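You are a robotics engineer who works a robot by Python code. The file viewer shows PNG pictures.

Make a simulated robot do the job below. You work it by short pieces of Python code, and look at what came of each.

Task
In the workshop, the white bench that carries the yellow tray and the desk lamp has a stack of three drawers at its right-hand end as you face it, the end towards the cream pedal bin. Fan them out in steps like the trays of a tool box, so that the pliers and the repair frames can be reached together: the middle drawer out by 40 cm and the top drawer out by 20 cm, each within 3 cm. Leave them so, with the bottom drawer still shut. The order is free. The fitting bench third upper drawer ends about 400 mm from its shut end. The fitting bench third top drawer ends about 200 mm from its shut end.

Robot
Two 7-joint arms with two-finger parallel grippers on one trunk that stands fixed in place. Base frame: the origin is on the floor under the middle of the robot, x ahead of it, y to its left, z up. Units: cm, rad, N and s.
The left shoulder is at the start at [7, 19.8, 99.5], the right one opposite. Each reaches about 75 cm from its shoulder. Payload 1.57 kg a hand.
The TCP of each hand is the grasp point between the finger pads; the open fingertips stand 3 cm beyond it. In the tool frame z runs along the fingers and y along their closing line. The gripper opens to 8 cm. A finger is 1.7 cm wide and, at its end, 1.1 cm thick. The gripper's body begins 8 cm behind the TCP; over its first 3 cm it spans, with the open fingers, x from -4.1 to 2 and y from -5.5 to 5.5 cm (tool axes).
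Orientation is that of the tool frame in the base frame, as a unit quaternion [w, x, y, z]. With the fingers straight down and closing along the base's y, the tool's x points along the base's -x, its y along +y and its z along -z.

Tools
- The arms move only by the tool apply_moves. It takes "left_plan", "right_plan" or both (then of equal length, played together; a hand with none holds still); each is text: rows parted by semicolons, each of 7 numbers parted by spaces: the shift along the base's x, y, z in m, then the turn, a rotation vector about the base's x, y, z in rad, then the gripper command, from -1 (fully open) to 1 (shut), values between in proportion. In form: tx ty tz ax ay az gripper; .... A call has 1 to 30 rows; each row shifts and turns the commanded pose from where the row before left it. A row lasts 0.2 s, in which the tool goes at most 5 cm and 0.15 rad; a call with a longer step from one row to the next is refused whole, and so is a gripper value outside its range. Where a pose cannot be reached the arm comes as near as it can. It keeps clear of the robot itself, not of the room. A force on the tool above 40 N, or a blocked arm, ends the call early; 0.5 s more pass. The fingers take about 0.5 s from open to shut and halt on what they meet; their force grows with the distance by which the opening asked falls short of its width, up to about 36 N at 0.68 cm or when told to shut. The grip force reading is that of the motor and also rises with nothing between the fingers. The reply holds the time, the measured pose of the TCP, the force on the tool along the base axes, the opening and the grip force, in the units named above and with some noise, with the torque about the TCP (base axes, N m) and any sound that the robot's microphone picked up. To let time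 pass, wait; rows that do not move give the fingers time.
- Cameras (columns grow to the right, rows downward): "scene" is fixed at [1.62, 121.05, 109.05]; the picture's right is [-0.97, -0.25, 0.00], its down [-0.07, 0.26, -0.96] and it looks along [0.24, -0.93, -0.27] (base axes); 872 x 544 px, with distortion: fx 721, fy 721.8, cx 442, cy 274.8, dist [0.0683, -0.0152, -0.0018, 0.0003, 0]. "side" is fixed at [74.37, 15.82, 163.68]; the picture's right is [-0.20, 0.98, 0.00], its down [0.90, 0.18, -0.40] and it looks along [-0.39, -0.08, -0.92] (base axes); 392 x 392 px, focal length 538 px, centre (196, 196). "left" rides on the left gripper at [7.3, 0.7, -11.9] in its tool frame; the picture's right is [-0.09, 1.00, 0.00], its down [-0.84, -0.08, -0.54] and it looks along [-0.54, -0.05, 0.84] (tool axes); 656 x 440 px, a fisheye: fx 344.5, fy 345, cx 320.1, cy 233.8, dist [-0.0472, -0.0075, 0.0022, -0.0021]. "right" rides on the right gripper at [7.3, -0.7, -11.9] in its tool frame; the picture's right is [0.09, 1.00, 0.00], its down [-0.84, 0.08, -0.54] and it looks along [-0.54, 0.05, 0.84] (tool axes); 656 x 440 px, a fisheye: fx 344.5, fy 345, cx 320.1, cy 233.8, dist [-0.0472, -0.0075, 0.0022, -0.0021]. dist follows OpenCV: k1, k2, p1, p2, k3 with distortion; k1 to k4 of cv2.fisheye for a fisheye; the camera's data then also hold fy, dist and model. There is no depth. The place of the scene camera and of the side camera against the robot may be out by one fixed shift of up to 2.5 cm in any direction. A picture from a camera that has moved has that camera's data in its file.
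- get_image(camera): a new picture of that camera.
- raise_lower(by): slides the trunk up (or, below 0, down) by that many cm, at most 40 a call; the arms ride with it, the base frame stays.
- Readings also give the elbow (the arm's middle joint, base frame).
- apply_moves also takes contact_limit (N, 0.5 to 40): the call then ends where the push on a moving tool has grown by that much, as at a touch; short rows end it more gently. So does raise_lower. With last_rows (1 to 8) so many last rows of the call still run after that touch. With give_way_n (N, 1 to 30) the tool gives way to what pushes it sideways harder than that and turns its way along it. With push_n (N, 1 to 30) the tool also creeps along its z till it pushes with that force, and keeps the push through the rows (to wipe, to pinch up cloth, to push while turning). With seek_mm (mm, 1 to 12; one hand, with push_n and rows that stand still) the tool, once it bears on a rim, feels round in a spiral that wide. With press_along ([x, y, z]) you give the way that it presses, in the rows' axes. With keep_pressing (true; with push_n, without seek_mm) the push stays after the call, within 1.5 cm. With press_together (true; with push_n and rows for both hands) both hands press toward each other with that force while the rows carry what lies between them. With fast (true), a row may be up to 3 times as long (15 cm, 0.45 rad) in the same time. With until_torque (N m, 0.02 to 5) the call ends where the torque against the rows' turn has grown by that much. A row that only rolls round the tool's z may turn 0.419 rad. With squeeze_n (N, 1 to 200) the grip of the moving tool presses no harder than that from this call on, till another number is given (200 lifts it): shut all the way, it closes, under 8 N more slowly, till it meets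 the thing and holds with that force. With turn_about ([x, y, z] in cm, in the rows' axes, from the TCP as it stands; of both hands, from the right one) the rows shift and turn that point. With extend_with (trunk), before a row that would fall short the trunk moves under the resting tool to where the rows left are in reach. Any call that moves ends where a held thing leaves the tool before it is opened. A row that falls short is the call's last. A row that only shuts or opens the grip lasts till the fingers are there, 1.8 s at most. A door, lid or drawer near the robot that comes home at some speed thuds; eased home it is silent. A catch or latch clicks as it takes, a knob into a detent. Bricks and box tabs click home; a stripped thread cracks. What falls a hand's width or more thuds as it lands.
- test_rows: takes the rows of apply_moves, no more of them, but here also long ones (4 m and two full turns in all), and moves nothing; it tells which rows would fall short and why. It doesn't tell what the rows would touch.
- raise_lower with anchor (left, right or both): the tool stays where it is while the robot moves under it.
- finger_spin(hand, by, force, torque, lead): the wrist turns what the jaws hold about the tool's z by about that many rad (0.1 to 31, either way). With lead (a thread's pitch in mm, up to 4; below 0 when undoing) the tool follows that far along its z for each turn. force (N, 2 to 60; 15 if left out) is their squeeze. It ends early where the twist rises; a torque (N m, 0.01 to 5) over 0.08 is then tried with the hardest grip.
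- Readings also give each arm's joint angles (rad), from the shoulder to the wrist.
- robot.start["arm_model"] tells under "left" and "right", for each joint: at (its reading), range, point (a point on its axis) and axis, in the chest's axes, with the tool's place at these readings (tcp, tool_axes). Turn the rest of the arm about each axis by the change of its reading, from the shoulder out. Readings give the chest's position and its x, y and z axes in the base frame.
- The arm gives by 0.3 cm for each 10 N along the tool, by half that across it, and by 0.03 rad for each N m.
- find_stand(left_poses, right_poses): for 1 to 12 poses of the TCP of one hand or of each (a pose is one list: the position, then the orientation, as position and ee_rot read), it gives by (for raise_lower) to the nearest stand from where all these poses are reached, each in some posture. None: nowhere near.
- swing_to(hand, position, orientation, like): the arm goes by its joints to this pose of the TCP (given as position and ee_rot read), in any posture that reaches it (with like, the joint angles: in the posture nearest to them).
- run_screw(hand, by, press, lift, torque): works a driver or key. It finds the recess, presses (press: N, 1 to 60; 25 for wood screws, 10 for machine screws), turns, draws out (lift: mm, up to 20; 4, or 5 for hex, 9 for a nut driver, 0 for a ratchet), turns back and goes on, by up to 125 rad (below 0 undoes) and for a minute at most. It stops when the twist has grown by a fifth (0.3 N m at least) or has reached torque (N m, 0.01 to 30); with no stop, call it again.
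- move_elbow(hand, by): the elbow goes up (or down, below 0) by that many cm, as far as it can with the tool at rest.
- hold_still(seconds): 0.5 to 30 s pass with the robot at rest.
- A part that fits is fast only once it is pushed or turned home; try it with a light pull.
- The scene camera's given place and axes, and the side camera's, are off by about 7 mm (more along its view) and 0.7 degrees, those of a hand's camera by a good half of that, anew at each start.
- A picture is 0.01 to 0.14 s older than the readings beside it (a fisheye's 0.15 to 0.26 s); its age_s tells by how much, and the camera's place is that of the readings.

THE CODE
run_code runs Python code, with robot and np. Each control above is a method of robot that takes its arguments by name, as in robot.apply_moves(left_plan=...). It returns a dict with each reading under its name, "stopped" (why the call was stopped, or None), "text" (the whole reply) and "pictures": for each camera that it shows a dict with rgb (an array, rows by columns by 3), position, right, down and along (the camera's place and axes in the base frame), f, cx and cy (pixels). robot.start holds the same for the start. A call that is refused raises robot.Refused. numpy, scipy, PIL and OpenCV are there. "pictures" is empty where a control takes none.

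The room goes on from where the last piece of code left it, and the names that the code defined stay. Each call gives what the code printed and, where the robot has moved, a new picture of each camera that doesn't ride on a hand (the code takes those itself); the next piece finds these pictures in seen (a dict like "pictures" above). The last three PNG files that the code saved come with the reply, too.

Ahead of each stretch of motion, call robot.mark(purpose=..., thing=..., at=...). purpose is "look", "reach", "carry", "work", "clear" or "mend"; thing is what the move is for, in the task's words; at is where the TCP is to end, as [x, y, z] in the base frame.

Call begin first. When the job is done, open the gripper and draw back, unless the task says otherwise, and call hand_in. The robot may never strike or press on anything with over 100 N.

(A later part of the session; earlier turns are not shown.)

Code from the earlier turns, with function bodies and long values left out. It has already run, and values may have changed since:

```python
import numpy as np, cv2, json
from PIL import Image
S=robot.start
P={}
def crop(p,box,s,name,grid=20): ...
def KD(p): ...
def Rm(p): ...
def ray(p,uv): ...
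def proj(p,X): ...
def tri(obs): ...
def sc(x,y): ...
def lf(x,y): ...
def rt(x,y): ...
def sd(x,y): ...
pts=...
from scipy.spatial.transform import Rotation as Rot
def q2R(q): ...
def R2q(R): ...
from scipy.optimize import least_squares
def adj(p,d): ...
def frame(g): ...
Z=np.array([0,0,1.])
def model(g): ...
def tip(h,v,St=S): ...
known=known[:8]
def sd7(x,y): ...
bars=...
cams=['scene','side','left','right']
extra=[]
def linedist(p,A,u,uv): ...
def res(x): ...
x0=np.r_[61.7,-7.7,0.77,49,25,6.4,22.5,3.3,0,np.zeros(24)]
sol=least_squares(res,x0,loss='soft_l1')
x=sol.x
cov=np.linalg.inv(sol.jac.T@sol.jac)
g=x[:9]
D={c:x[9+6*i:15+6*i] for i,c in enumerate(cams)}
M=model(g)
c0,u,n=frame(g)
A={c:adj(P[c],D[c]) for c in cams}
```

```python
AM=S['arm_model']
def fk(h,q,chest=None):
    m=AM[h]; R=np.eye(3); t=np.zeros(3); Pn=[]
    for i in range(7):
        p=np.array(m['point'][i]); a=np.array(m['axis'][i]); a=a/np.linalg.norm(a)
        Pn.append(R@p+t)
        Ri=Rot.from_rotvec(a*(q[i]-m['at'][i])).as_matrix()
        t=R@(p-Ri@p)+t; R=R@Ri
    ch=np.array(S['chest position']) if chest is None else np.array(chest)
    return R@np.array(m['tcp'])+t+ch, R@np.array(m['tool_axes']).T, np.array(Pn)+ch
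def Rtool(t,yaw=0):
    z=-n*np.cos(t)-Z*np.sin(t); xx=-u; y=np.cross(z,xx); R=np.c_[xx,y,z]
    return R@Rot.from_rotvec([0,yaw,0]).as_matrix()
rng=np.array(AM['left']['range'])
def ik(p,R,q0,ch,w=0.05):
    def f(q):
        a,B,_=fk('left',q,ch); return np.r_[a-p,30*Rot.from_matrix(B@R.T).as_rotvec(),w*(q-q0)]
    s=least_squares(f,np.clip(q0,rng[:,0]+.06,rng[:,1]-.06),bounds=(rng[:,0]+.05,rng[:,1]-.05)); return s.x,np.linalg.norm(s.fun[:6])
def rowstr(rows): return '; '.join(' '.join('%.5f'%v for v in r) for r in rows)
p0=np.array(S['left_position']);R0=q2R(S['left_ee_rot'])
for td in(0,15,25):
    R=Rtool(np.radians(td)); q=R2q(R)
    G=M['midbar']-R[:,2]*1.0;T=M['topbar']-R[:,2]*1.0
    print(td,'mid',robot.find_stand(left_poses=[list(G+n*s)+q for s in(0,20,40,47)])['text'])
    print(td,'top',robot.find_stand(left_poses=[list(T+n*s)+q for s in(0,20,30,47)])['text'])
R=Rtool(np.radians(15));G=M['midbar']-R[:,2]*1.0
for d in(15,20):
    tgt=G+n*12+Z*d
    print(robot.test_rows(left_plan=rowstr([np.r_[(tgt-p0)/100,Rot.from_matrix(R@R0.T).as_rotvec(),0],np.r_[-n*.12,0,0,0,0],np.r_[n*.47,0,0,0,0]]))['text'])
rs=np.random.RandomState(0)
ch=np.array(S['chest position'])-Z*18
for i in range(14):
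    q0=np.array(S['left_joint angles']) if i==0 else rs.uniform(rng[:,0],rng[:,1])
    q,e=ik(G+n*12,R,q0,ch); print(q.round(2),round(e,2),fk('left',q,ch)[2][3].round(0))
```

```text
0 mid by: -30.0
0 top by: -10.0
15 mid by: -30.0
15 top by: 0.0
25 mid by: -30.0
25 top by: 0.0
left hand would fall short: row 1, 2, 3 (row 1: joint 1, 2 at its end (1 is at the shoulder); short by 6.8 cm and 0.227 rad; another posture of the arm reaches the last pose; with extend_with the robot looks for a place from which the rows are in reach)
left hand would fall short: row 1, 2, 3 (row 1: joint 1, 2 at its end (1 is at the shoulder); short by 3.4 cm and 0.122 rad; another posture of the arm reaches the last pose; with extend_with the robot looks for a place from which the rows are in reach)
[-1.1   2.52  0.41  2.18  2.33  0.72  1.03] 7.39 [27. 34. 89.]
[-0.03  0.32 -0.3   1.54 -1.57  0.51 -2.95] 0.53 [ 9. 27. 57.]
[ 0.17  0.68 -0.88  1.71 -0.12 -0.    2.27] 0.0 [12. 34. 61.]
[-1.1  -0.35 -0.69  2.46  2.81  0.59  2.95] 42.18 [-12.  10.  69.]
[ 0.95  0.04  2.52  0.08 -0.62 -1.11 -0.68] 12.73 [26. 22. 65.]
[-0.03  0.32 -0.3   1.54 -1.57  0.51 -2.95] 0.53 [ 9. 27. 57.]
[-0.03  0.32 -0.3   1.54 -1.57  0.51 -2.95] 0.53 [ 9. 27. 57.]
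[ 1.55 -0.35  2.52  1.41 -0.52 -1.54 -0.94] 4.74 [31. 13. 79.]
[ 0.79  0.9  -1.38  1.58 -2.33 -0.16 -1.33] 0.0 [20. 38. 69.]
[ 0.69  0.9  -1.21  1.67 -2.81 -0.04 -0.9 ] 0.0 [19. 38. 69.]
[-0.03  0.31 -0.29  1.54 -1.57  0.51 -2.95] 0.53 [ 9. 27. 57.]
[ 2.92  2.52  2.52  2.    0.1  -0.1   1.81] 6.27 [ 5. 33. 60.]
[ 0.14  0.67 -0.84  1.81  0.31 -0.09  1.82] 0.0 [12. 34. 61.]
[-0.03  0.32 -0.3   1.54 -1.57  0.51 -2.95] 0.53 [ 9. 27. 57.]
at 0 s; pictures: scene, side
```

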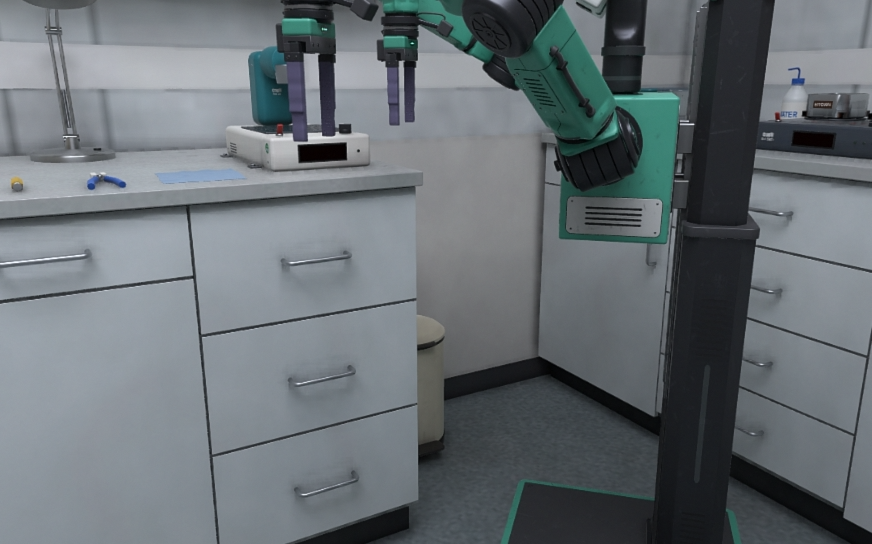

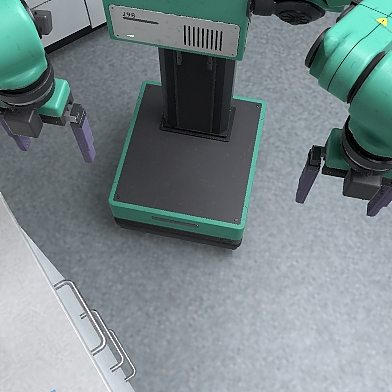

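```python
for td in(15,25):
    R=Rtool(np.radians(td)); G=M['midbar']-R[:,2]*1.0
    for flip in(0,1):
        RR=R@Rot.from_rotvec([0,0,np.pi*flip]).as_matrix()
        print(td,flip,[robot.find_stand(left_poses=[list(G+n*s)+R2q(RR)])['text'] for s in(0,10,20,40,47)])
qs=np.array(S['left_joint angles'])
def bench(X): X=np.array(X)-c0; return np.array([X@u,X@n,X@Z])
for d in(20,):
  ch=np.array(S['chest position'])-Z*d
  for td in(15,):
    for flip in(0,1):
        R=Rtool(np.radians(td))@Rot.from_rotvec([0,0,np.pi*flip]).as_matrix(); G=M['midbar']-R[:,2]*1.0
        out=[]
        for i in range(50):
            q,e=ik(G+n*10,R,rs.uniform(rng[:,0],rng[:,1]),ch,w=0.02)
            if e<.1:
                path=np.array([fk('left',qs+(q-qs)*s,ch)[0] for s in np.linspace(0,1,21)])
                L=np.linalg.norm(np.diff(path,axis=0),axis=1).sum()
                out.append((round(np.linalg.norm(q-qs),2),q.round(2).tolist(),round(L),round(min(bench(p)[1] for p in path),1),fk('left',q,ch)[2][3].round(0).tolist()))
        print(d,td,flip)
        for o in sorted(out): print(o)
```

```text
15 0 ['by: -30.0', 'by: -20.0', 'by: -10.0', 'by: -10.0', 'by: -10.0']
15 1 ['by: -30.0', 'by: -20.0', 'by: -10.0', 'by: -10.0', 'by: -10.0']
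25 0 ['by: -30.0', 'by: -10.0', 'by: -10.0', 'by: -10.0', 'by: -10.0']
25 1 ['by: -30.0', 'by: -10.0', 'by: -10.0', 'by: -10.0', 'by: -10.0']
20 15 0
(np.float64(3.18), [-0.04, 0.16, -0.32, 1.91, 0.84, -0.66, 0.87], 88, np.float64(14.1), [9.0, 23.0, 55.0])
(np.float64(3.19), [-0.02, 0.24, -0.38, 1.91, 0.84, -0.59, 0.95], 88, np.float64(14.1), [9.0, 25.0, 55.0])
(np.float64(3.19), [-0.02, 0.24, -0.38, 1.91, 0.84, -0.59, 0.95], 88, np.float64(14.1), [9.0, 25.0, 55.0])
(np.float64(3.25), [-0.07, -0.1, -0.14, 1.91, 0.81, -0.87, 0.65], 89, np.float64(14.1), [8.0, 17.0, 55.0])
(np.float64(3.26), [0.04, 0.4, -0.52, 1.9, 0.78, -0.45, 1.15], 89, np.float64(14.1), [10.0, 28.0, 56.0])
(np.float64(3.3), [-0.07, -0.21, -0.07, 1.9, 0.79, -0.95, 0.57], 89, np.float64(14.1), [8.0, 14.0, 55.0])
(np.float64(3.36), [0.08, 0.49, -0.62, 1.89, 0.71, -0.36, 1.29], 90, np.float64(14.1), [11.0, 30.0, 57.0])
(np.float64(3.38), [0.09, 0.5, -0.63, 1.89, 0.7, -0.35, 1.32], 91, np.float64(14.1), [11.0, 30.0, 57.0])
(np.float64(3.39), [-0.05, -0.35, 0.03, 1.89, 0.74, -1.05, 0.46], 90, np.float64(14.1), [9.0, 11.0, 56.0])
(np.float64(3.39), [-0.05, -0.35, 0.03, 1.89, 0.74, -1.05, 0.46], 90, np.float64(14.1), [9.0, 11.0, 56.0])
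(np.float64(3.52), [0.14, 0.57, -0.73, 1.87, 0.58, -0.27, 1.5], 93, np.float64(14.1), [12.0, 32.0, 58.0])
(np.float64(3.66), [0.91, 0.89, -1.41, 1.82, 2.81, 0.17, -0.12], 63, np.float64(14.1), [21.0, 37.0, 69.0])
(np.float64(4.13), [1.25, 0.85, -1.86, 1.89, 2.4, 0.39, 0.47], 70, np.float64(14.1), [24.0, 37.0, 73.0])
(np.float64(4.14), [1.25, 0.85, -1.87, 1.89, 2.39, 0.4, 0.48], 70, np.float64(14.1), [24.0, 37.0, 73.0])
(np.float64(4.44), [0.28, 0.68, -0.95, 1.7, -0.22, -0.04, 2.44], 107, np.float64(14.1), [14.0, 34.0, 60.0])
(np.float64(4.55), [0.29, 0.68, -0.95, 1.68, -0.32, -0.02, 2.54], 108, np.float64(14.1), [15.0, 34.0, 60.0])
(np.float64(4.99), [0.28, 0.67, -0.9, 1.6, -0.72, 0.07, 2.93], 112, np.float64(14.1), [15.0, 34.0, 60.0])
(np.float64(5.01), [0.27, 0.66, -0.89, 1.6, -0.75, 0.07, 2.95], 112, np.float64(14.1), [15.0, 34.0, 60.0])
(np.float64(5.1), [1.71, 0.51, -2.52, 1.91, 2.31, 0.8, 0.99], 76, np.float64(13.0), [30.0, 31.0, 80.0])
(np.float64(5.9), [0.18, 0.56, -0.66, 1.53, -1.26, 0.25, -2.95], 114, np.float64(14.1), [13.0, 32.0, 58.0])
(np.float64(5.9), [0.18, 0.56, -0.66, 1.53, -1.26, 0.25, -2.95], 114, np.float64(14.1), [13.0, 32.0, 58.0])
(np.float64(5.9), [0.18, 0.56, -0.66, 1.53, -1.26, 0.25, -2.95], 114, np.float64(14.1), [13.0, 32.0, 58.0])
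(np.float64(5.97), [1.26, 0.8, -2.01, 1.52, -1.64, -0.4, -1.7], 131, np.float64(14.1), [25.0, 36.0, 73.0])
(np.float64(6.03), [0.84, 0.86, -1.37, 1.58, -2.33, -0.09, -1.3], 123, np.float64(14.1), [21.0, 37.0, 68.0])
(np.float64(6.03), [1.41, 0.74, -2.23, 1.52, -1.51, -0.51, -1.7], 133, np.float64(13.7), [26.0, 35.0, 75.0])
(np.float64(6.12), [1.59, 0.6, -2.52, 1.53, -1.34, -0.68, -1.66], 135, np.float64(12.9), [29.0, 33.0, 78.0])
(np.float64(6.28), [0.79, 0.87, -1.27, 1.67, -2.81, 0.02, -0.84], 120, np.float64(14.1), [21.0, 37.0, 67.0])
(np.float64(6.42), [-0.01, 0.1, -0.12, 1.53, -1.81, 0.68, -2.92], 115, np.float64(14.1), [10.0, 22.0, 55.0])
(np.float64(6.54), [-0.03, 0.0, -0.04, 1.53, -1.88, 0.76, -2.95], 116, np.float64(14.1), [9.0, 20.0, 54.0])
(np.float64(6.54), [-0.03, 0.0, -0.04, 1.53, -1.88, 0.76, -2.95], 116, np.float64(14.1), [9.0, 20.0, 54.0])
20 15 1
(np.float64(4.01), [0.11, 0.53, -0.67, 1.88, 0.65, -0.31, -1.75], 92, np.float64(14.1), [12.0, 31.0, 57.0])
(np.float64(4.01), [0.19, 0.62, -0.82, 1.83, 0.4, -0.19, -1.4], 96, np.float64(14.1), [13.0, 33.0, 59.0])
(np.float64(4.01), [0.19, 0.62, -0.81, 1.84, 0.43, -0.2, -1.44], 96, np.float64(14.1), [13.0, 33.0, 59.0])
(np.float64(4.02), [0.08, 0.49, -0.62, 1.89, 0.71, -0.36, -1.84], 90, np.float64(14.1), [11.0, 30.0, 57.0])
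(np.float64(4.03), [0.08, 0.48, -0.61, 1.89, 0.72, -0.36, -1.85], 90, np.float64(14.1), [11.0, 30.0, 57.0])
(np.float64(4.04), [0.06, 0.45, -0.58, 1.9, 0.75, -0.4, -1.91], 90, np.float64(14.1), [11.0, 29.0, 57.0])
(np.float64(4.08), [0.25, 0.67, -0.92, 1.77, 0.09, -0.1, -1.04], 102, np.float64(14.1), [14.0, 34.0, 60.0])
(np.float64(4.1), [0.26, 0.68, -0.93, 1.75, 0.01, -0.09, -0.95], 103, np.float64(14.1), [14.0, 34.0, 60.0])
(np.float64(4.14), [-0.01, 0.27, -0.4, 1.91, 0.83, -0.57, -2.17], 88, np.float64(14.1), [9.0, 25.0, 55.0])
(np.float64(4.44), [0.27, 0.66, -0.89, 1.59, -0.76, 0.08, -0.18], 112, np.float64(14.1), [14.0, 34.0, 60.0])
(np.float64(4.46), [0.27, 0.66, -0.88, 1.59, -0.79, 0.08, -0.15], 113, np.float64(14.1), [14.0, 33.0, 60.0])
(np.float64(4.47), [0.27, 0.66, -0.88, 1.59, -0.8, 0.09, -0.14], 113, np.float64(14.1), [14.0, 33.0, 60.0])
(np.float64(4.62), [-0.06, -0.31, 0.0, 1.9, 0.75, -1.02, -2.65], 90, np.float64(14.1), [9.0, 12.0, 56.0])
(np.float64(4.64), [-0.05, -0.34, 0.02, 1.89, 0.74, -1.04, -2.67], 90, np.float64(14.1), [9.0, 12.0, 56.0])
(np.float64(4.78), [0.18, 0.56, -0.66, 1.54, -1.25, 0.24, 0.19], 114, np.float64(14.1), [13.0, 32.0, 58.0])
(np.float64(4.92), [0.12, 0.48, -0.54, 1.53, -1.41, 0.33, 0.25], 114, np.float64(14.1), [12.0, 30.0, 57.0])
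(np.float64(5.13), [0.05, 0.34, -0.36, 1.52, -1.59, 0.48, 0.27], 114, np.float64(14.1), [11.0, 27.0, 56.0])
(np.float64(5.16), [0.04, 0.31, -0.33, 1.52, -1.62, 0.5, 0.27], 114, np.float64(14.1), [11.0, 27.0, 56.0])
(np.float64(5.18), [1.19, 0.86, -1.79, 1.89, 2.43, 0.36, -2.73], 69, np.float64(14.1), [24.0, 37.0, 72.0])
(np.float64(5.6), [1.12, 0.84, -1.8, 1.53, -1.78, -0.3, 1.47], 129, np.float64(14.1), [24.0, 37.0, 71.0])
(np.float64(5.6), [1.15, 0.83, -1.85, 1.53, -1.75, -0.32, 1.46], 130, np.float64(14.1), [24.0, 37.0, 71.0])
(np.float64(5.62), [1.24, 0.81, -1.98, 1.52, -1.66, -0.39, 1.44], 131, np.float64(14.1), [25.0, 36.0, 72.0])
(np.float64(5.64), [1.0, 0.86, -1.63, 1.54, -1.94, -0.22, 1.55], 127, np.float64(14.1), [23.0, 37.0, 69.0])
(np.float64(5.64), [1.0, 0.86, -1.62, 1.54, -1.94, -0.22, 1.55], 127, np.float64(14.1), [23.0, 37.0, 69.0])
(np.float64(5.67), [1.38, 0.76, -2.18, 1.52, -1.54, -0.49, 1.44], 133, np.float64(13.8), [26.0, 35.0, 74.0])
(np.float64(5.79), [-0.03, -0.18, 0.13, 1.55, -2.02, 0.91, 0.11], 118, np.float64(14.1), [9.0, 16.0, 55.0])
(np.float64(6.01), [-0.01, -0.35, 0.28, 1.56, -2.14, 1.03, 0.02], 121, np.float64(14.1), [9.0, 12.0, 56.0])
(np.float64(6.18), [0.8, 0.87, -1.29, 1.64, -2.62, -0.02, 2.11], 121, np.float64(14.1), [21.0, 37.0, 67.0])
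at 0 s; pictures: scene, side
```

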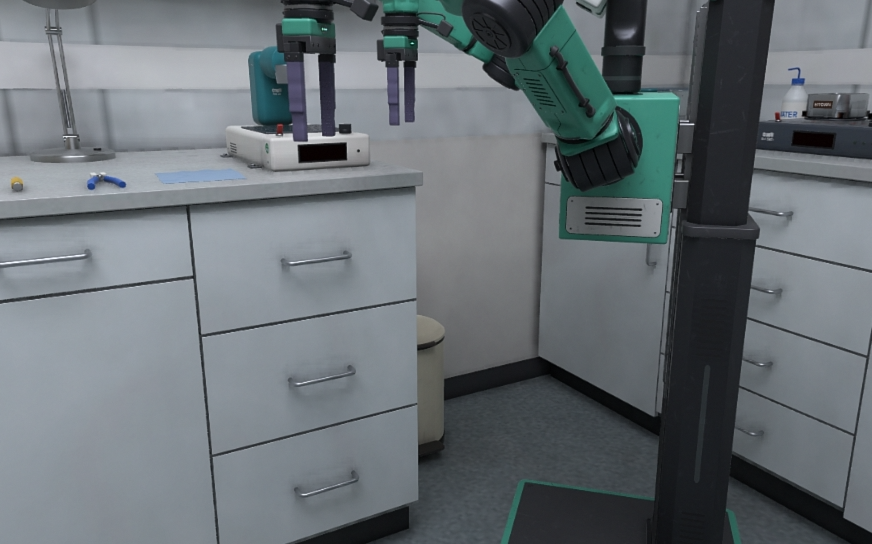

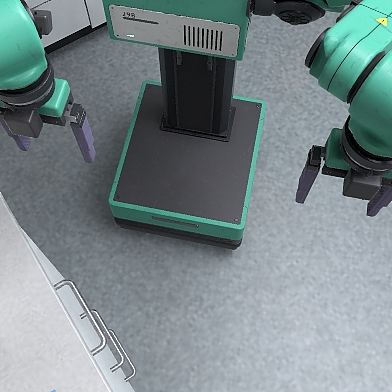

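```python
for d in(20,25,30):
  ch=np.array(S['chest position'])-Z*d
  for td in(10,20):
    R=Rtool(np.radians(td)); G=M['midbar']-R[:,2]*1.0
    for nm,q0 in(('low',[-0.02, 0.24, -0.38, 1.91, 0.84, -0.59, 0.95]),('high',[1.25, 0.85, -1.86, 1.89, 2.4, 0.39, 0.47])):
        q=np.array(q0); print(d,td,nm)
        for s in list(range(10,0,-2))+list(range(0,49,2)):
            q,e=ik(G+n*s,R,q,ch,w=0.1)
            if s in(0,20,40,48): print('   ',s,q.round(2),round(e,2),fk('left',q,ch)[2][3].round(0))
```

```text
20 10 low
    0 [ 0.29  0.05 -0.48  1.47  0.95 -0.44  0.79] 0.0 [17. 20. 56.]
    20 [-0.36  0.56 -0.19  2.15  1.37 -0.43  0.62] 0.0 [ 2. 33. 58.]
    40 [-0.95  0.36  0.61  2.22  2.12 -0.99 -0.01] 0.0 [-10.  30.  64.]
    48 [-1.03  0.3   0.81  2.08  2.28 -1.25 -0.13] 0.0 [-12.  29.  66.]
20 10 high
    0 [ 1.16  0.49 -1.75  1.47  2.2   0.37  0.67] 0.0 [28. 29. 70.]
    20 [ 1.03  1.2  -1.87  2.15  1.79  0.5   0.81] 0.0 [17. 42. 73.]
    40 [ 0.8   1.75 -2.12  2.2   0.83  0.86  1.4 ] 0.0 [ 5. 45. 80.]
    48 [ 0.7   1.85 -2.19  2.05  0.67  1.12  1.49] 0.0 [ 3. 44. 82.]
20 20 low
    0 [ 0.31 -0.02 -0.47  1.5   0.62 -0.64  1.06] 0.0 [17. 18. 56.]
    20 [-0.34  0.45 -0.18  2.23  0.94 -0.66  0.96] 0.0 [ 2. 30. 57.]
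    40 [-1.01  0.38  0.63  2.38  1.87 -0.93  0.23] 0.0 [-11.  31.  65.]
    48 [-1.08  0.29  0.86  2.25  2.09 -1.18  0.05] 0.0 [-13.  29.  67.]
20 20 high
    0 [ 1.42  0.43 -1.96  1.46  2.73  0.3   0.44] 0.0 [30. 28. 75.]
    20 [ 1.35  1.21 -2.01  2.2   2.39  0.33  0.4 ] 0.0 [18. 42. 76.]
    40 [ 0.85  1.88 -2.08  2.33  0.8   0.59  1.46] 0.0 [ 2. 44. 82.]
    48 [ 0.7   2.   -2.12  2.19  0.6   0.88  1.57] 0.0 [ 1. 44. 85.]
25 10 low
    0 [ 0.28  0.01 -0.45  1.62  0.75 -0.56  0.98] 0.0 [16. 19. 51.]
    20 [-0.38  0.5  -0.12  2.31  1.15 -0.55  0.85] 0.0 [ 2. 31. 53.]
    40 [-0.97  0.28  0.74  2.39  2.07 -1.04  0.17] 0.0 [-11.  29.  59.]
    48 [-1.04  0.21  0.96  2.25  2.27 -1.3   0.05] 0.0 [-13.  27.  61.]
25 10 high
    0 [ 1.32  0.55 -1.79  1.6   2.49  0.36  0.5 ] 0.0 [29. 31. 68.]
    20 [ 1.16  1.32 -1.83  2.3   2.03  0.38  0.66] 0.0 [15. 43. 70.]
    40 [ 0.75  1.94 -2.    2.35  0.74  0.8   1.52] 0.0 [ 2. 44. 79.]
    48 [ 0.64  2.05 -2.07  2.2   0.58  1.09  1.59] 0.0 [ 0. 43. 81.]
25 20 low
    0 [ 0.33 -0.01 -0.47  1.63  0.54 -0.76  1.19] 0.0 [18. 18. 52.]
    20 [-0.32  0.4  -0.13  2.36  0.86 -0.82  1.08] 0.0 [ 3. 29. 52.]
    40 [-0.22 -0.35  0.98  2.46  1.37 -1.94  0.41] 1.29 [ 3. 13. 50.]
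    48 [-0.39 -0.21  1.22  2.41  1.7  -1.96  0.41] 0.0 [-1. 17. 51.]
25 20 high
    0 [ 1.68  0.4  -2.14  1.59  2.81  0.36  0.59] 0.0 [31. 27. 76.]
    20 [ 1.85  1.21 -2.38  2.31  2.58  0.34  0.4 ] 0.0 [18. 43. 76.]
    40 [ 1.47  2.24 -2.04  2.42  2.76 -0.51 -0.21] 0.0 [-7. 41. 75.]
    48 [ 1.44  2.47 -2.02  2.29  2.78 -0.84 -0.31] 0.0 [-11.  37.  76.]
30 10 low
    0 [ 0.31 -0.01 -0.44  1.72  0.63 -0.68  1.12] 0.0 [17. 19. 46.]
    20 [-0.35  0.42 -0.06  2.43  1.02 -0.71  1.01] 0.0 [ 2. 30. 47.]
    40 [-1.1   0.43  0.9   2.46  2.28 -0.94  0.2 ] 1.01 [-12.  32.  58.]
    48 [-1.1   0.22  1.11  2.37  2.37 -1.29  0.16] 0.0 [-14.  28.  58.]
30 10 high
    0 [ 1.52  0.58 -1.86  1.68  2.72  0.36  0.42] 0.0 [29. 31. 68.]
    20 [ 1.43  1.41 -1.9   2.4   2.38  0.28  0.46] 0.0 [13. 44. 68.]
    40 [ 1.3   2.24 -2.33  2.4   0.16  0.67  2.07] 0.0 [-7. 41. 71.]
    48 [ 1.16  2.39 -2.28  2.25  0.09  0.99  2.1 ] 0.0 [-9. 38. 74.]
30 20 low
    0 [ 0.39  0.   -0.48  1.73  0.49 -0.88  1.3 ] 0.0 [19. 19. 47.]
    20 [-0.23  0.14 -0.04  2.46  0.79 -1.16  1.05] 0.01 [ 4. 23. 45.]
    40 [-0.18 -0.19  1.01  2.46  1.53 -1.96  0.6 ] 3.75 [ 4. 17. 45.]
    48 [-1.1   0.23  1.18  2.46  2.23 -1.29  0.32] 0.54 [-14.  28.  58.]
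30 20 high
    0 [ 1.95  0.31 -2.33  1.69  2.81  0.41  0.85] 0.0 [30. 26. 77.]
    20 [ 2.16  1.24 -2.52  2.36  2.81  0.27  0.29] 0.68 [16. 43. 73.]
    40 [ 1.38  2.3  -1.81  2.46  2.81 -0.59 -0.09] 1.3 [-8. 40. 72.]
    48 [ 1.39  2.52 -1.82  2.36  2.81 -0.89 -0.17] 1.26 [-11.  37.  72.]
at 0 s; pictures: none, as the robot has not moved
```

```python
R=Rtool(np.radians(10)); G=M['midbar']-R[:,2]*1.0
print([(dz,robot.find_stand(left_poses=[list(G+Z*dz)+R2q(R)])['text']) for dz in(5,8,10,12,14,16,18,20,22,25,30)])
for d in(15,18):
    ch=np.array(S['chest position'])-Z*d
    q=np.array([1.1, 0.85, -1.8, 1.8, 2.1, 0.45, 0.6]); print(d)
    for s in list(range(10,0,-2))+list(range(0,49,2)):
        q,e=ik(G+n*s,R,q,ch,w=0.1)
        if s in(0,10,20,30,40,48): print('   ',s,q.round(2),round(e,2),fk('left',q,ch)[2][3].round(0))
    q,e=ik(G+n*8,R,np.array([1.1, 0.85, -1.8, 1.8, 2.1, 0.45, 0.6]),ch)
    for s in np.linspace(0,1,11):
        a,B,J=fk('left',qs+(q-qs)*s,ch); print(round(s,1),a.round(0),bench(a).round(0),B[:,2].round(2),J[3].round(0),J[5].round(0))
```

```text
[(5, 'by: -20.0'), (8, 'by: -20.0'), (10, 'by: -20.0'), (12, 'by: -20.0'), (14, 'by: -20.0'), (16, 'by: -10.0'), (18, 'by: -10.0'), (20, 'by: -10.0'), (22, 'by: -10.0'), (25, 'by: 0.0'), (30, 'by: 0.0')]
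15
    10 [ 0.99  0.75 -1.82  1.71  1.87  0.51  0.83] 0.0 [24. 35. 73.]
    0 [ 1.01  0.39 -1.75  1.28  1.87  0.41  0.94] 0.0 [27. 27. 71.]
    10 [ 0.99  0.75 -1.82  1.71  1.87  0.51  0.83] 0.0 [24. 35. 73.]
    20 [ 0.94  1.07 -1.92  1.97  1.63  0.61  0.94] 0.0 [18. 40. 75.]
    30 [ 0.89  1.34 -2.08  2.07  1.27  0.75  1.13] 0.0 [12. 44. 78.]
    40 [ 0.8   1.54 -2.2   2.02  0.95  0.97  1.31] 0.0 [ 8. 45. 81.]
    48 [ 0.72  1.63 -2.28  1.88  0.8   1.2   1.38] 0.0 [ 6. 45. 83.]
0.0 [44. 29. 89.] [13. 38. 89.] [ 0.01  0.   -1.  ] [ 16.  35. 102.] [ 44.  29. 110.]
0.1 [46. 36. 86.] [19. 42. 86.] [ 0.19 -0.13 -0.97] [ 13.  39. 100.] [ 42.  39. 107.]
0.2 [47. 43. 82.] [25. 46. 82.] [ 0.35 -0.21 -0.91] [11. 42. 96.] [ 40.  47. 101.]
0.3 [48. 47. 75.] [29. 48. 75.] [ 0.49 -0.26 -0.83] [10. 44. 92.] [38. 52. 93.]
0.4 [50. 48. 68.] [30. 48. 68.] [ 0.6  -0.3  -0.74] [ 9. 45. 88.] [37. 54. 84.]
0.5 [52. 45. 61.] [30. 44. 61.] [ 0.67 -0.33 -0.66] [10. 45. 83.] [37. 52. 75.]
0.6 [54. 39. 55.] [27. 38. 55.] [ 0.72 -0.38 -0.58] [12. 44. 79.] [39. 47. 67.]
0.7 [56. 30. 51.] [22. 31. 51.] [ 0.75 -0.44 -0.49] [14. 42. 76.] [40. 40. 61.]
0.8 [57. 20. 49.] [16. 23. 49.] [ 0.76 -0.51 -0.39] [18. 40. 74.] [41. 31. 57.]
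0.9 [56. 10. 49.] [ 8. 17. 49.] [ 0.75 -0.6  -0.29] [21. 37. 73.] [40. 23. 55.]
1.0 [54.  1. 50.] [-0. 12. 50.] [ 0.7  -0.69 -0.17] [24. 34. 73.] [39. 16. 53.]
18
    10 [ 1.05  0.82 -1.78  1.82  2.02  0.46  0.71] 0.0 [23. 36. 72.]
    0 [ 1.08  0.45 -1.72  1.41  2.07  0.36  0.75] 0.0 [28. 28. 70.]
    10 [ 1.05  0.82 -1.78  1.82  2.02  0.46  0.71] 0.0 [23. 36. 72.]
    20 [ 0.97  1.15 -1.87  2.08  1.71  0.53  0.86] 0.0 [17. 42. 74.]
    30 [ 0.9   1.45 -2.02  2.19  1.26  0.67  1.13] 0.0 [11. 44. 77.]
    40 [ 0.78  1.67 -2.13  2.13  0.88  0.9   1.36] 0.0 [ 6. 45. 81.]
    48 [ 0.69  1.76 -2.21  1.99  0.72  1.15  1.44] 0.0 [ 4. 45. 82.]
0.0 [44. 29. 86.] [13. 38. 86.] [ 0.01  0.   -1.  ] [16. 35. 99.] [ 44.  29. 107.]
0.1 [46. 36. 84.] [19. 42. 84.] [ 0.18 -0.13 -0.97] [13. 39. 97.] [ 42.  38. 104.]
0.2 [47. 41. 79.] [24. 45. 79.] [ 0.34 -0.23 -0.91] [11. 41. 94.] [40. 46. 98.]
0.3 [48. 45. 74.] [27. 46. 74.] [ 0.49 -0.3  -0.82] [ 9. 43. 90.] [38. 51. 91.]
0.4 [50. 45. 67.] [28. 46. 67.] [ 0.6  -0.35 -0.72] [ 9. 45. 86.] [37. 53. 82.]
0.5 [52. 42. 60.] [28. 42. 60.] [ 0.67 -0.4  -0.62] [10. 45. 81.] [38. 51. 74.]
0.6 [54. 36. 55.] [25. 36. 55.] [ 0.72 -0.45 -0.53] [12. 44. 77.] [39. 46. 66.]
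0.7 [56. 28. 51.] [21. 29. 51.] [ 0.75 -0.5  -0.43] [14. 43. 74.] [40. 39. 60.]
0.8 [57. 19. 50.] [15. 22. 50.] [ 0.75 -0.56 -0.34] [18. 41. 72.] [41. 31. 57.]
0.9 [56.  9. 49.] [ 7. 16. 49.] [ 0.74 -0.63 -0.26] [21. 38. 71.] [41. 23. 55.]
1.0 [54.  1. 50.] [-0. 12. 50.] [ 0.7  -0.69 -0.17] [24. 35. 71.] [39. 16. 53.]
at 0 s; pictures: scene, side
```

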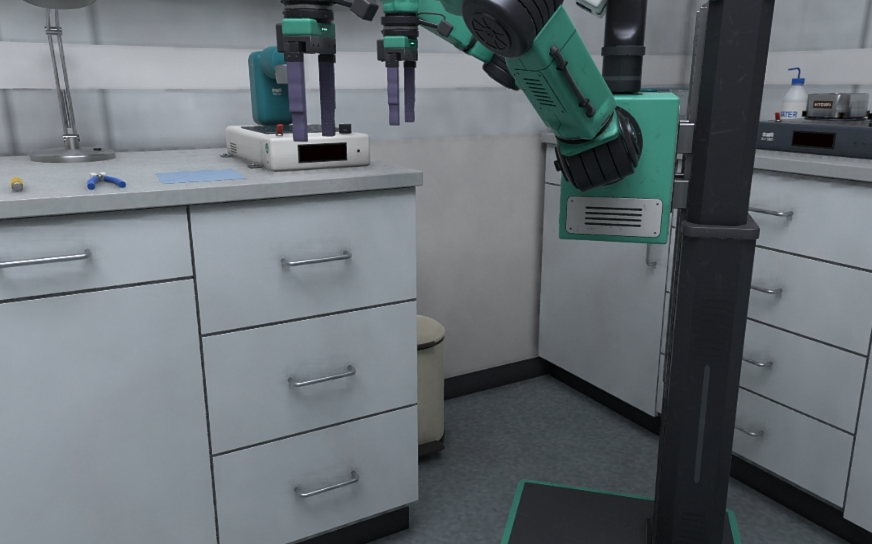

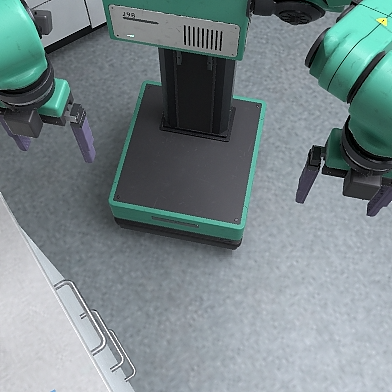

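```python
print(robot.test_rows(left_plan='0.05 0 0 0 0 0 -1')['text'])
for d in(20,22):
  ch=np.array(S['chest position'])-Z*d
  for j5 in(2.1,2.3,2.5,2.7):
    q,e=ik(G+n*8,R,np.array([1.2, 0.85, -1.8, 1.8, j5, 0.4, 2.85-j5]),ch)
    path=np.array([fk('left',qs+(q-qs)*s,ch)[0] for s in np.linspace(0,1,41)])
    dd=path[-1]-path[0];dd/=np.linalg.norm(dd);v=path-path[0]
    print(d,q.round(2),round(e,2),np.linalg.norm(v-np.outer(v@dd,dd),axis=1).max().round(1),path[:,2].min().round(1),fk('left',q,ch)[2][3].round(0))
```

```text
every row is in reach
20 [ 1.17  0.77 -1.84  1.81  2.15  0.46  0.66] 0.0 25.2 49.8 [25. 35. 71.]
20 [ 1.12  0.78 -1.77  1.81  2.16  0.42  0.62] 0.0 25.0 49.8 [24. 36. 70.]
20 [ 1.05  0.8  -1.69  1.81  2.18  0.38  0.56] 0.0 24.7 49.7 [24. 36. 70.]
20 [ 0.95  0.81 -1.55  1.8   2.22  0.31  0.46] 0.0 24.0 49.8 [23. 36. 68.]
22 [ 1.24  0.8  -1.86  1.87  2.25  0.45  0.61] 0.0 23.5 49.9 [25. 36. 71.]
22 [ 1.19  0.81 -1.78  1.86  2.27  0.41  0.55] 0.0 23.2 49.9 [25. 36. 70.]
22 [ 1.11  0.83 -1.69  1.86  2.3   0.37  0.48] 0.0 22.8 49.9 [24. 36. 69.]
22 [ 1.02  0.84 -1.56  1.85  2.37  0.3   0.36] 0.0 22.0 49.9 [23. 37. 68.]
at 0 s; pictures: scene, side
```

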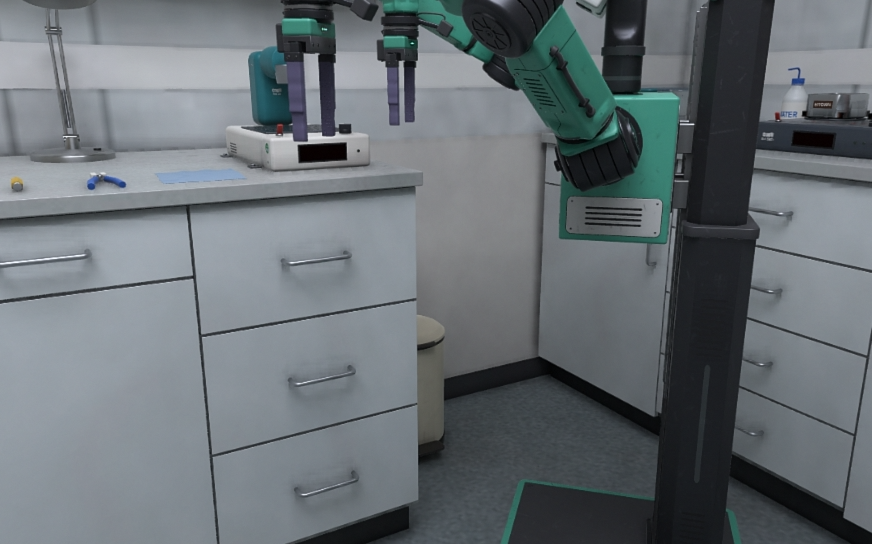

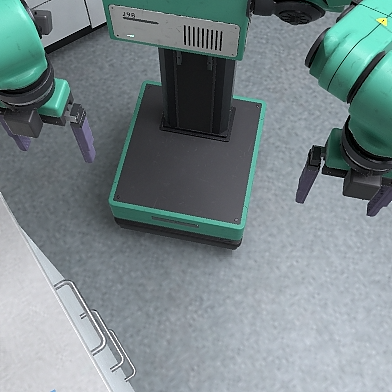

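```python
for d in(20,22):
  ch=np.array(S['chest position'])-Z*d
  for td in(10,15,20):
   for s0 in(10,14,18):
    Rr=Rtool(np.radians(td))
    q,e=ik(M['midbar']-Rr[:,2]*(1+s0),Rr,np.array([1.2, 0.85, -1.8, 1.8, 2.3, 0.4, .55]),ch)
    path=np.array([fk('left',qs+(q-qs)*s,ch)[0] for s in np.linspace(0,1,41)])
    dd=path[-1]-path[0];dd/=np.linalg.norm(dd);v=path-path[0]
    print(d,td,s0,q.round(2),round(e,2),np.linalg.norm(v-np.outer(v@dd,dd),axis=1).max().round(1),path[:,2].min().round(1),fk('left',q,ch)[2][3].round(0))
```

```text
20 10 10 [ 1.16  0.88 -1.79  1.92  2.22  0.42  0.57] 0.0 23.0 51.6 [23. 37. 72.]
20 10 14 [ 1.15  1.03 -1.8   2.07  2.16  0.42  0.59] 0.0 22.0 52.3 [21. 40. 73.]
20 10 18 [ 1.13  1.19 -1.83  2.2   2.04  0.42  0.65] 0.0 21.8 52.8 [17. 42. 74.]
20 15 10 [ 1.37  0.86 -1.91  1.94  2.52  0.39  0.43] 0.0 19.9 52.5 [25. 37. 75.]
20 15 14 [ 1.38  1.02 -1.92  2.09  2.51  0.37  0.39] 0.0 18.5 53.6 [22. 40. 76.]
20 15 18 [ 1.37  1.2  -1.91  2.23  2.48  0.33  0.37] 0.0 17.5 54.6 [18. 42. 76.]
20 20 10 [ 1.6   0.79 -2.09  1.94  2.76  0.39  0.38] 0.0 17.6 53.4 [26. 36. 79.]
20 20 14 [ 1.67  0.95 -2.14  2.1   2.77  0.37  0.33] 0.0 16.0 54.8 [24. 39. 80.]
20 20 18 [ 1.78  1.12 -2.21  2.23  2.8   0.32  0.26] 0.0 14.9 56.2 [20. 41. 81.]
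22 10 10 [ 1.24  0.9  -1.8   1.97  2.33  0.41  0.51] 0.0 21.4 51.6 [23. 38. 71.]
22 10 14 [ 1.22  1.07 -1.81  2.12  2.27  0.4   0.52] 0.0 20.3 52.3 [20. 40. 72.]
22 10 18 [ 1.19  1.23 -1.81  2.25  2.16  0.38  0.58] 0.0 20.1 53.0 [17. 43. 73.]
22 15 10 [ 1.46  0.87 -1.95  1.98  2.61  0.39  0.4 ] 0.0 18.5 52.5 [25. 37. 75.]
22 15 14 [ 1.49  1.04 -1.97  2.13  2.61  0.37  0.35] 0.0 17.1 53.6 [22. 40. 75.]
22 15 18 [ 1.5   1.23 -1.97  2.26  2.6   0.31  0.3 ] 0.0 16.1 54.6 [18. 43. 76.]
22 20 10 [ 1.71  0.79 -2.14  1.98  2.81  0.39  0.4 ] 0.0 16.4 53.4 [26. 36. 79.]
22 20 14 [ 1.82  0.93 -2.22  2.14  2.81  0.38  0.37] 0.0 15.1 54.8 [24. 39. 80.]
22 20 18 [ 1.97  1.09 -2.35  2.27  2.81  0.34  0.33] 0.0 14.3 56.2 [20. 41. 81.]
at 0 s; pictures: none, as the robot has not moved
```

```python
R=Rtool(np.radians(15)); G=M['midbar']-R[:,2]*1.2
pre=M['midbar']-R[:,2]*13
ch=np.array(S['chest position'])-Z*20
ql,e=ik(pre,R,np.array([1.2, 0.85, -1.8, 1.8, 2.3, 0.4, .55]),ch)
robot.mark(purpose='reach',thing='middle drawer handle',at=[float(v) for v in G])
r=robot.raise_lower(by=-20); print(r['text'])
if r['stopped'] is None:
    r=robot.swing_to(hand='left',position=[float(v) for v in pre],orientation=[float(v) for v in R2q(R)],like=[float(v) for v in ql]); print(r['text'])
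    r=robot.get_image(camera='left'); L1=r['pictures']['left']
    def overlay(p,Xs,name,s=2):
        im=cv2.resize(p['rgb'],None,fx=s,fy=s,interpolation=cv2.INTER_CUBIC).copy()
        for uv in proj(p,Xs): cv2.circle(im,(int((uv[0]+.5)*s),int((uv[1]+.5)*s)),2,(255,0,0),-1)
        Image.fromarray(im).save(name)
    overlay(adj(L1,D['left']),list(M.values())+[M['midbar']+u*k for k in(-4,4)],'a.png')
```

```text
t: 3.1
left_position: [44.34, 28.81, 83.87]
left_ee_rot: [0.0, -0.001, 1.0, 0.0]
left_ft_force: [-0.3, -0.4, -0.2]
left_ft_torque: [-0.02, 0.0, -0.04]
left_width: 8.0
left_grasp_force: 0.0
left_joint angles: [-0.4, 2.402, 0.794, 1.496, 2.32, -1.794, 0.51]
left_elbow: [16.74, 35.11, 96.88]
right_position: [44.12, -8.86, 83.62]
right_ee_rot: [-0.001, -0.001, 1.0, -0.001]
right_ft_force: [1.3, -0.3, 1.4]
right_ft_torque: [0.03, -0.01, 0.03]
right_width: 8.0
right_grasp_force: 0.1
right_joint angles: [2.112, 0.454, -1.545, 1.11, -1.229, 2.012, -2.403]
right_elbow: [27.4, -28.31, 91.83]
trunk travel left (down, up): [-36.8, 57.2]
chest position: [0.17, -0.09, 79.44]
chest axes: [[1.0, 0.0, -0.0025], [0.0, 1.0, -0.0005], [0.0025, 0.0005, 1.0]]
t: 7.8
left_position: [51.12, 3.85, 53.11]
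left_ee_rot: [0.234, -0.305, 0.731, -0.564]
left_ft_force: [0.4, 0.1, 0.1]
left_ft_torque: [-0.01, -0.03, -0.03]
left_width: 8.0
left_grasp_force: 0.0
left_joint angles: [1.367, 0.949, -1.901, 2.025, 2.527, 0.382, 0.389]
left_elbow: [23.46, 38.75, 75.14]
right_position: [44.22, -8.82, 83.58]
right_ee_rot: [-0.001, 0.0, 1.0, -0.001]
right_ft_force: [-0.1, -0.4, 0.0]
right_ft_torque: [0.05, 0.0, -0.02]
right_width: 8.0
right_grasp_force: 0.2
right_joint angles: [2.11, 0.457, -1.545, 1.114, -1.23, 2.011, -2.403]
right_elbow: [27.32, -28.21, 91.52]
trunk travel left (down, up): [-36.8, 57.2]
chest position: [0.19, -0.11, 79.43]
chest axes: [[1.0, 0.0, -0.0027], [0.0, 1.0, -0.0003], [0.0027, 0.0003, 1.0]]
at 8 s; pictures: scene, side, a.png
```

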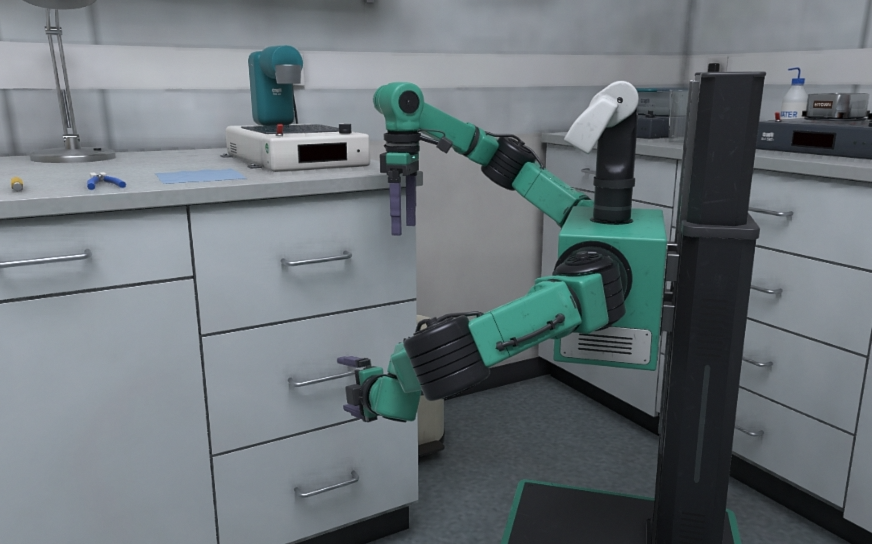

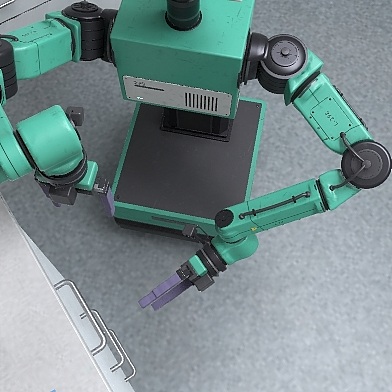

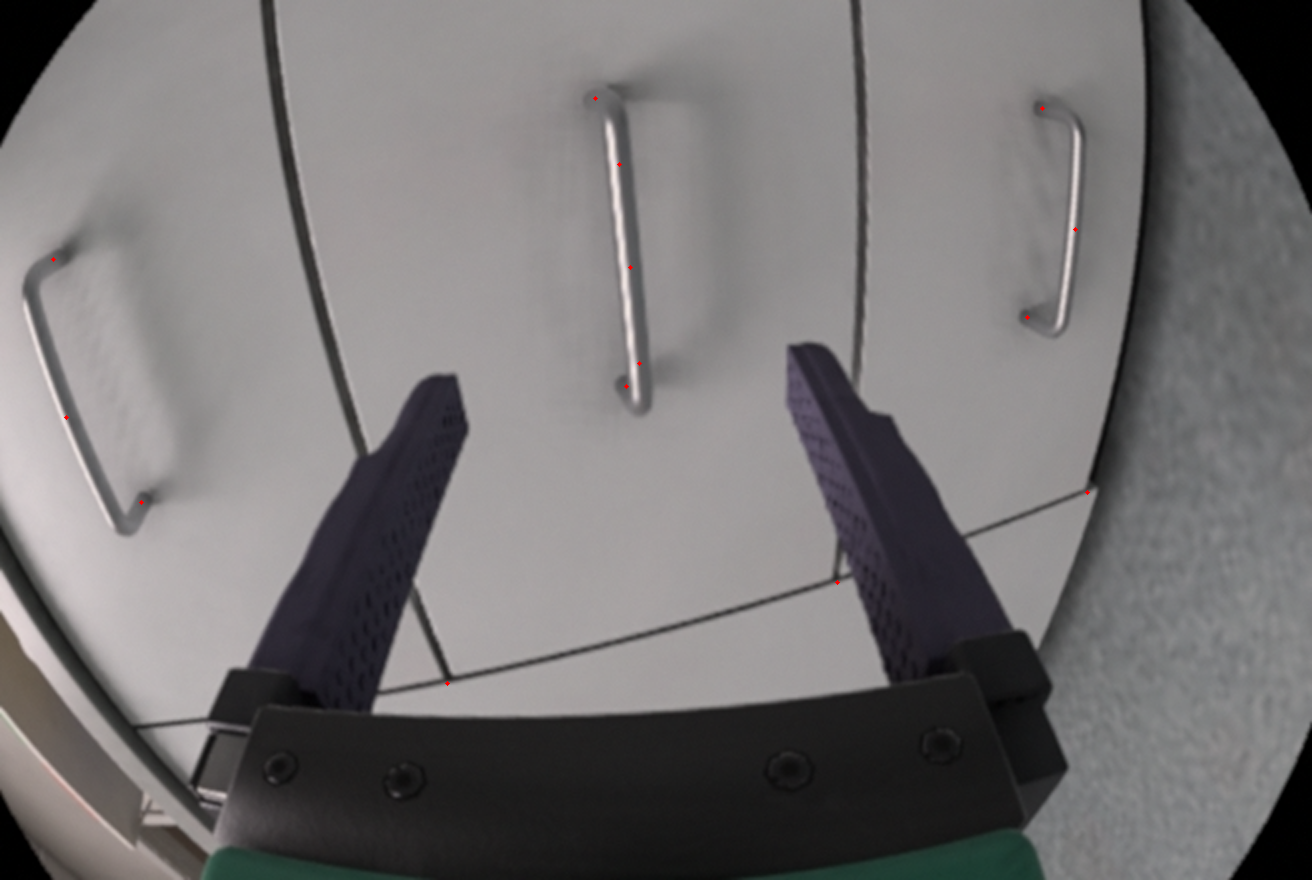

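```python
h2=lambda x,y:(x/2-.5,y/2-.5)
extra=[('left',L1,'topR',h2(60,257)),('left',L1,'topL',h2(144,500)),('left',L1,'midR',h2(596,99)),('left',L1,'midL',h2(625,385)),('left',L1,'botR',h2(1042,107)),('left',L1,'botL',h2(1026,317)),
('left',L1,'c12L',h2(449,680)),('left',L1,'c23L',h2(837,578)),('left',L1,'c3L',h2(1089,489))]
bars+=[('left',L1,'mid',h2(617,165)),('left',L1,'mid',h2(638,350)),('left',L1,'top',h2(69,417)),('left',L1,'bot',h2(1074,229))]
sol=least_squares(res,x,loss='soft_l1'); x=sol.x; cov=np.linalg.inv(sol.jac.T@sol.jac)
print(x[:9].round(3),np.sqrt(np.diag(cov))[:9].round(3),np.degrees(x[2]),np.abs(sol.fun).max())
g=x[:9];D={c:x[9+6*i:15+6*i] for i,c in enumerate(cams)};M=model(g);c0,u,n=frame(g)
print(M['midbar'],M['topbar'])
R=Rtool(np.radians(15)); G=M['midbar']-R[:,2]*1.5
cur=np.array(r['left_position']); print(cur,pre,G)
print(robot.test_rows(left_plan=rowstr([np.r_[(G-pre)/100,0,0,0,0]]+[np.r_[n*.04,0,0,0,1]]*10+[np.r_[n*.06,0,0,0,0]]))['text'])
```

```text
[62.215 -7.279  0.787 49.577 24.925  6.495 22.825  3.128  0.116] [0.161 0.101 0.003 0.255 0.136 0.044 0.124 0.06  0.078] 45.06352059623632 1.811686103204181
[60.00073453 -5.06907074 49.57705717] [60.00073453 -5.06907074 74.50208032]
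Traceback (most recent call last):
  File "code13", line 11, in <module>
    cur=np.array(r['left_position']); print(cur,pre,G)
                 ~^^^^^^^^^^^^^^^^^
KeyError: 'left_position'
at 8 s; pictures: none, as the robot has not moved
```

```python
G=M['midbar']-R[:,2]*1.2
t=robot.test_rows(left_plan=rowstr([np.r_[(G-pre)/100,0,0,0,0]]+[np.r_[n*.04,0,0,0,1]]*10+[np.r_[n*.06,0,0,0,0]]))['text'];print(t)
def ease(N):
    w=np.sin(np.pi*(np.arange(N)+.5)/N); return w/w.sum()
def line(d,N,grip): return [np.r_[np.array(d)*w/100,0,0,0,grip] for w in ease(N)]
if 'every row' in t:
    r=robot.apply_moves(left_plan=rowstr(line(G-pre,8,0.2))); print(r['text'])
    L2=robot.get_image(camera='left')['pictures']['left']
    overlay(adj(L2,D['left']),list(M.values())+[M['midbar']+u*k for k in(-4,4)],'a.png')
    crop(robot.get_image(camera='side')['pictures']['side'],(40,260,200,392),7,'b.png',10)
```

```text
every row is in reach
t: 9.7
left_position: [59.16, -4.33, 49.89]
left_ee_rot: [0.233, -0.305, 0.732, -0.564]
left_ft_force: [-0.1, 0.3, 0.0]
left_ft_torque: [-0.01, -0.01, 0.02]
left_width: 3.23
left_grasp_force: 0.1
left_joint angles: [1.267, 0.485, -1.806, 1.487, 2.505, 0.314, 0.48]
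left_elbow: [29.14, 29.14, 71.78]
right_position: [44.22, -8.86, 83.58]
right_ee_rot: [-0.001, 0.0, 1.0, 0.0]
right_ft_force: [0.0, -0.3, -0.5]
right_ft_torque: [0.01, 0.01, -0.01]
right_width: 8.0
right_grasp_force: 0.0
right_joint angles: [2.11, 0.457, -1.545, 1.115, -1.23, 2.011, -2.402]
right_elbow: [27.29, -28.41, 91.98]
left joints allow a turn about the tool's z of: [4.189, -2.967]
trunk travel left (down, up): [-36.8, 57.2]
chest position: [0.22, -0.14, 79.43]
chest axes: [[1.0, 0.0, -0.0031], [0.0, 1.0, 0.0002], [0.0031, -0.0002, 1.0]]
at 10 s; pictures: scene, side, a.png, b.png
```

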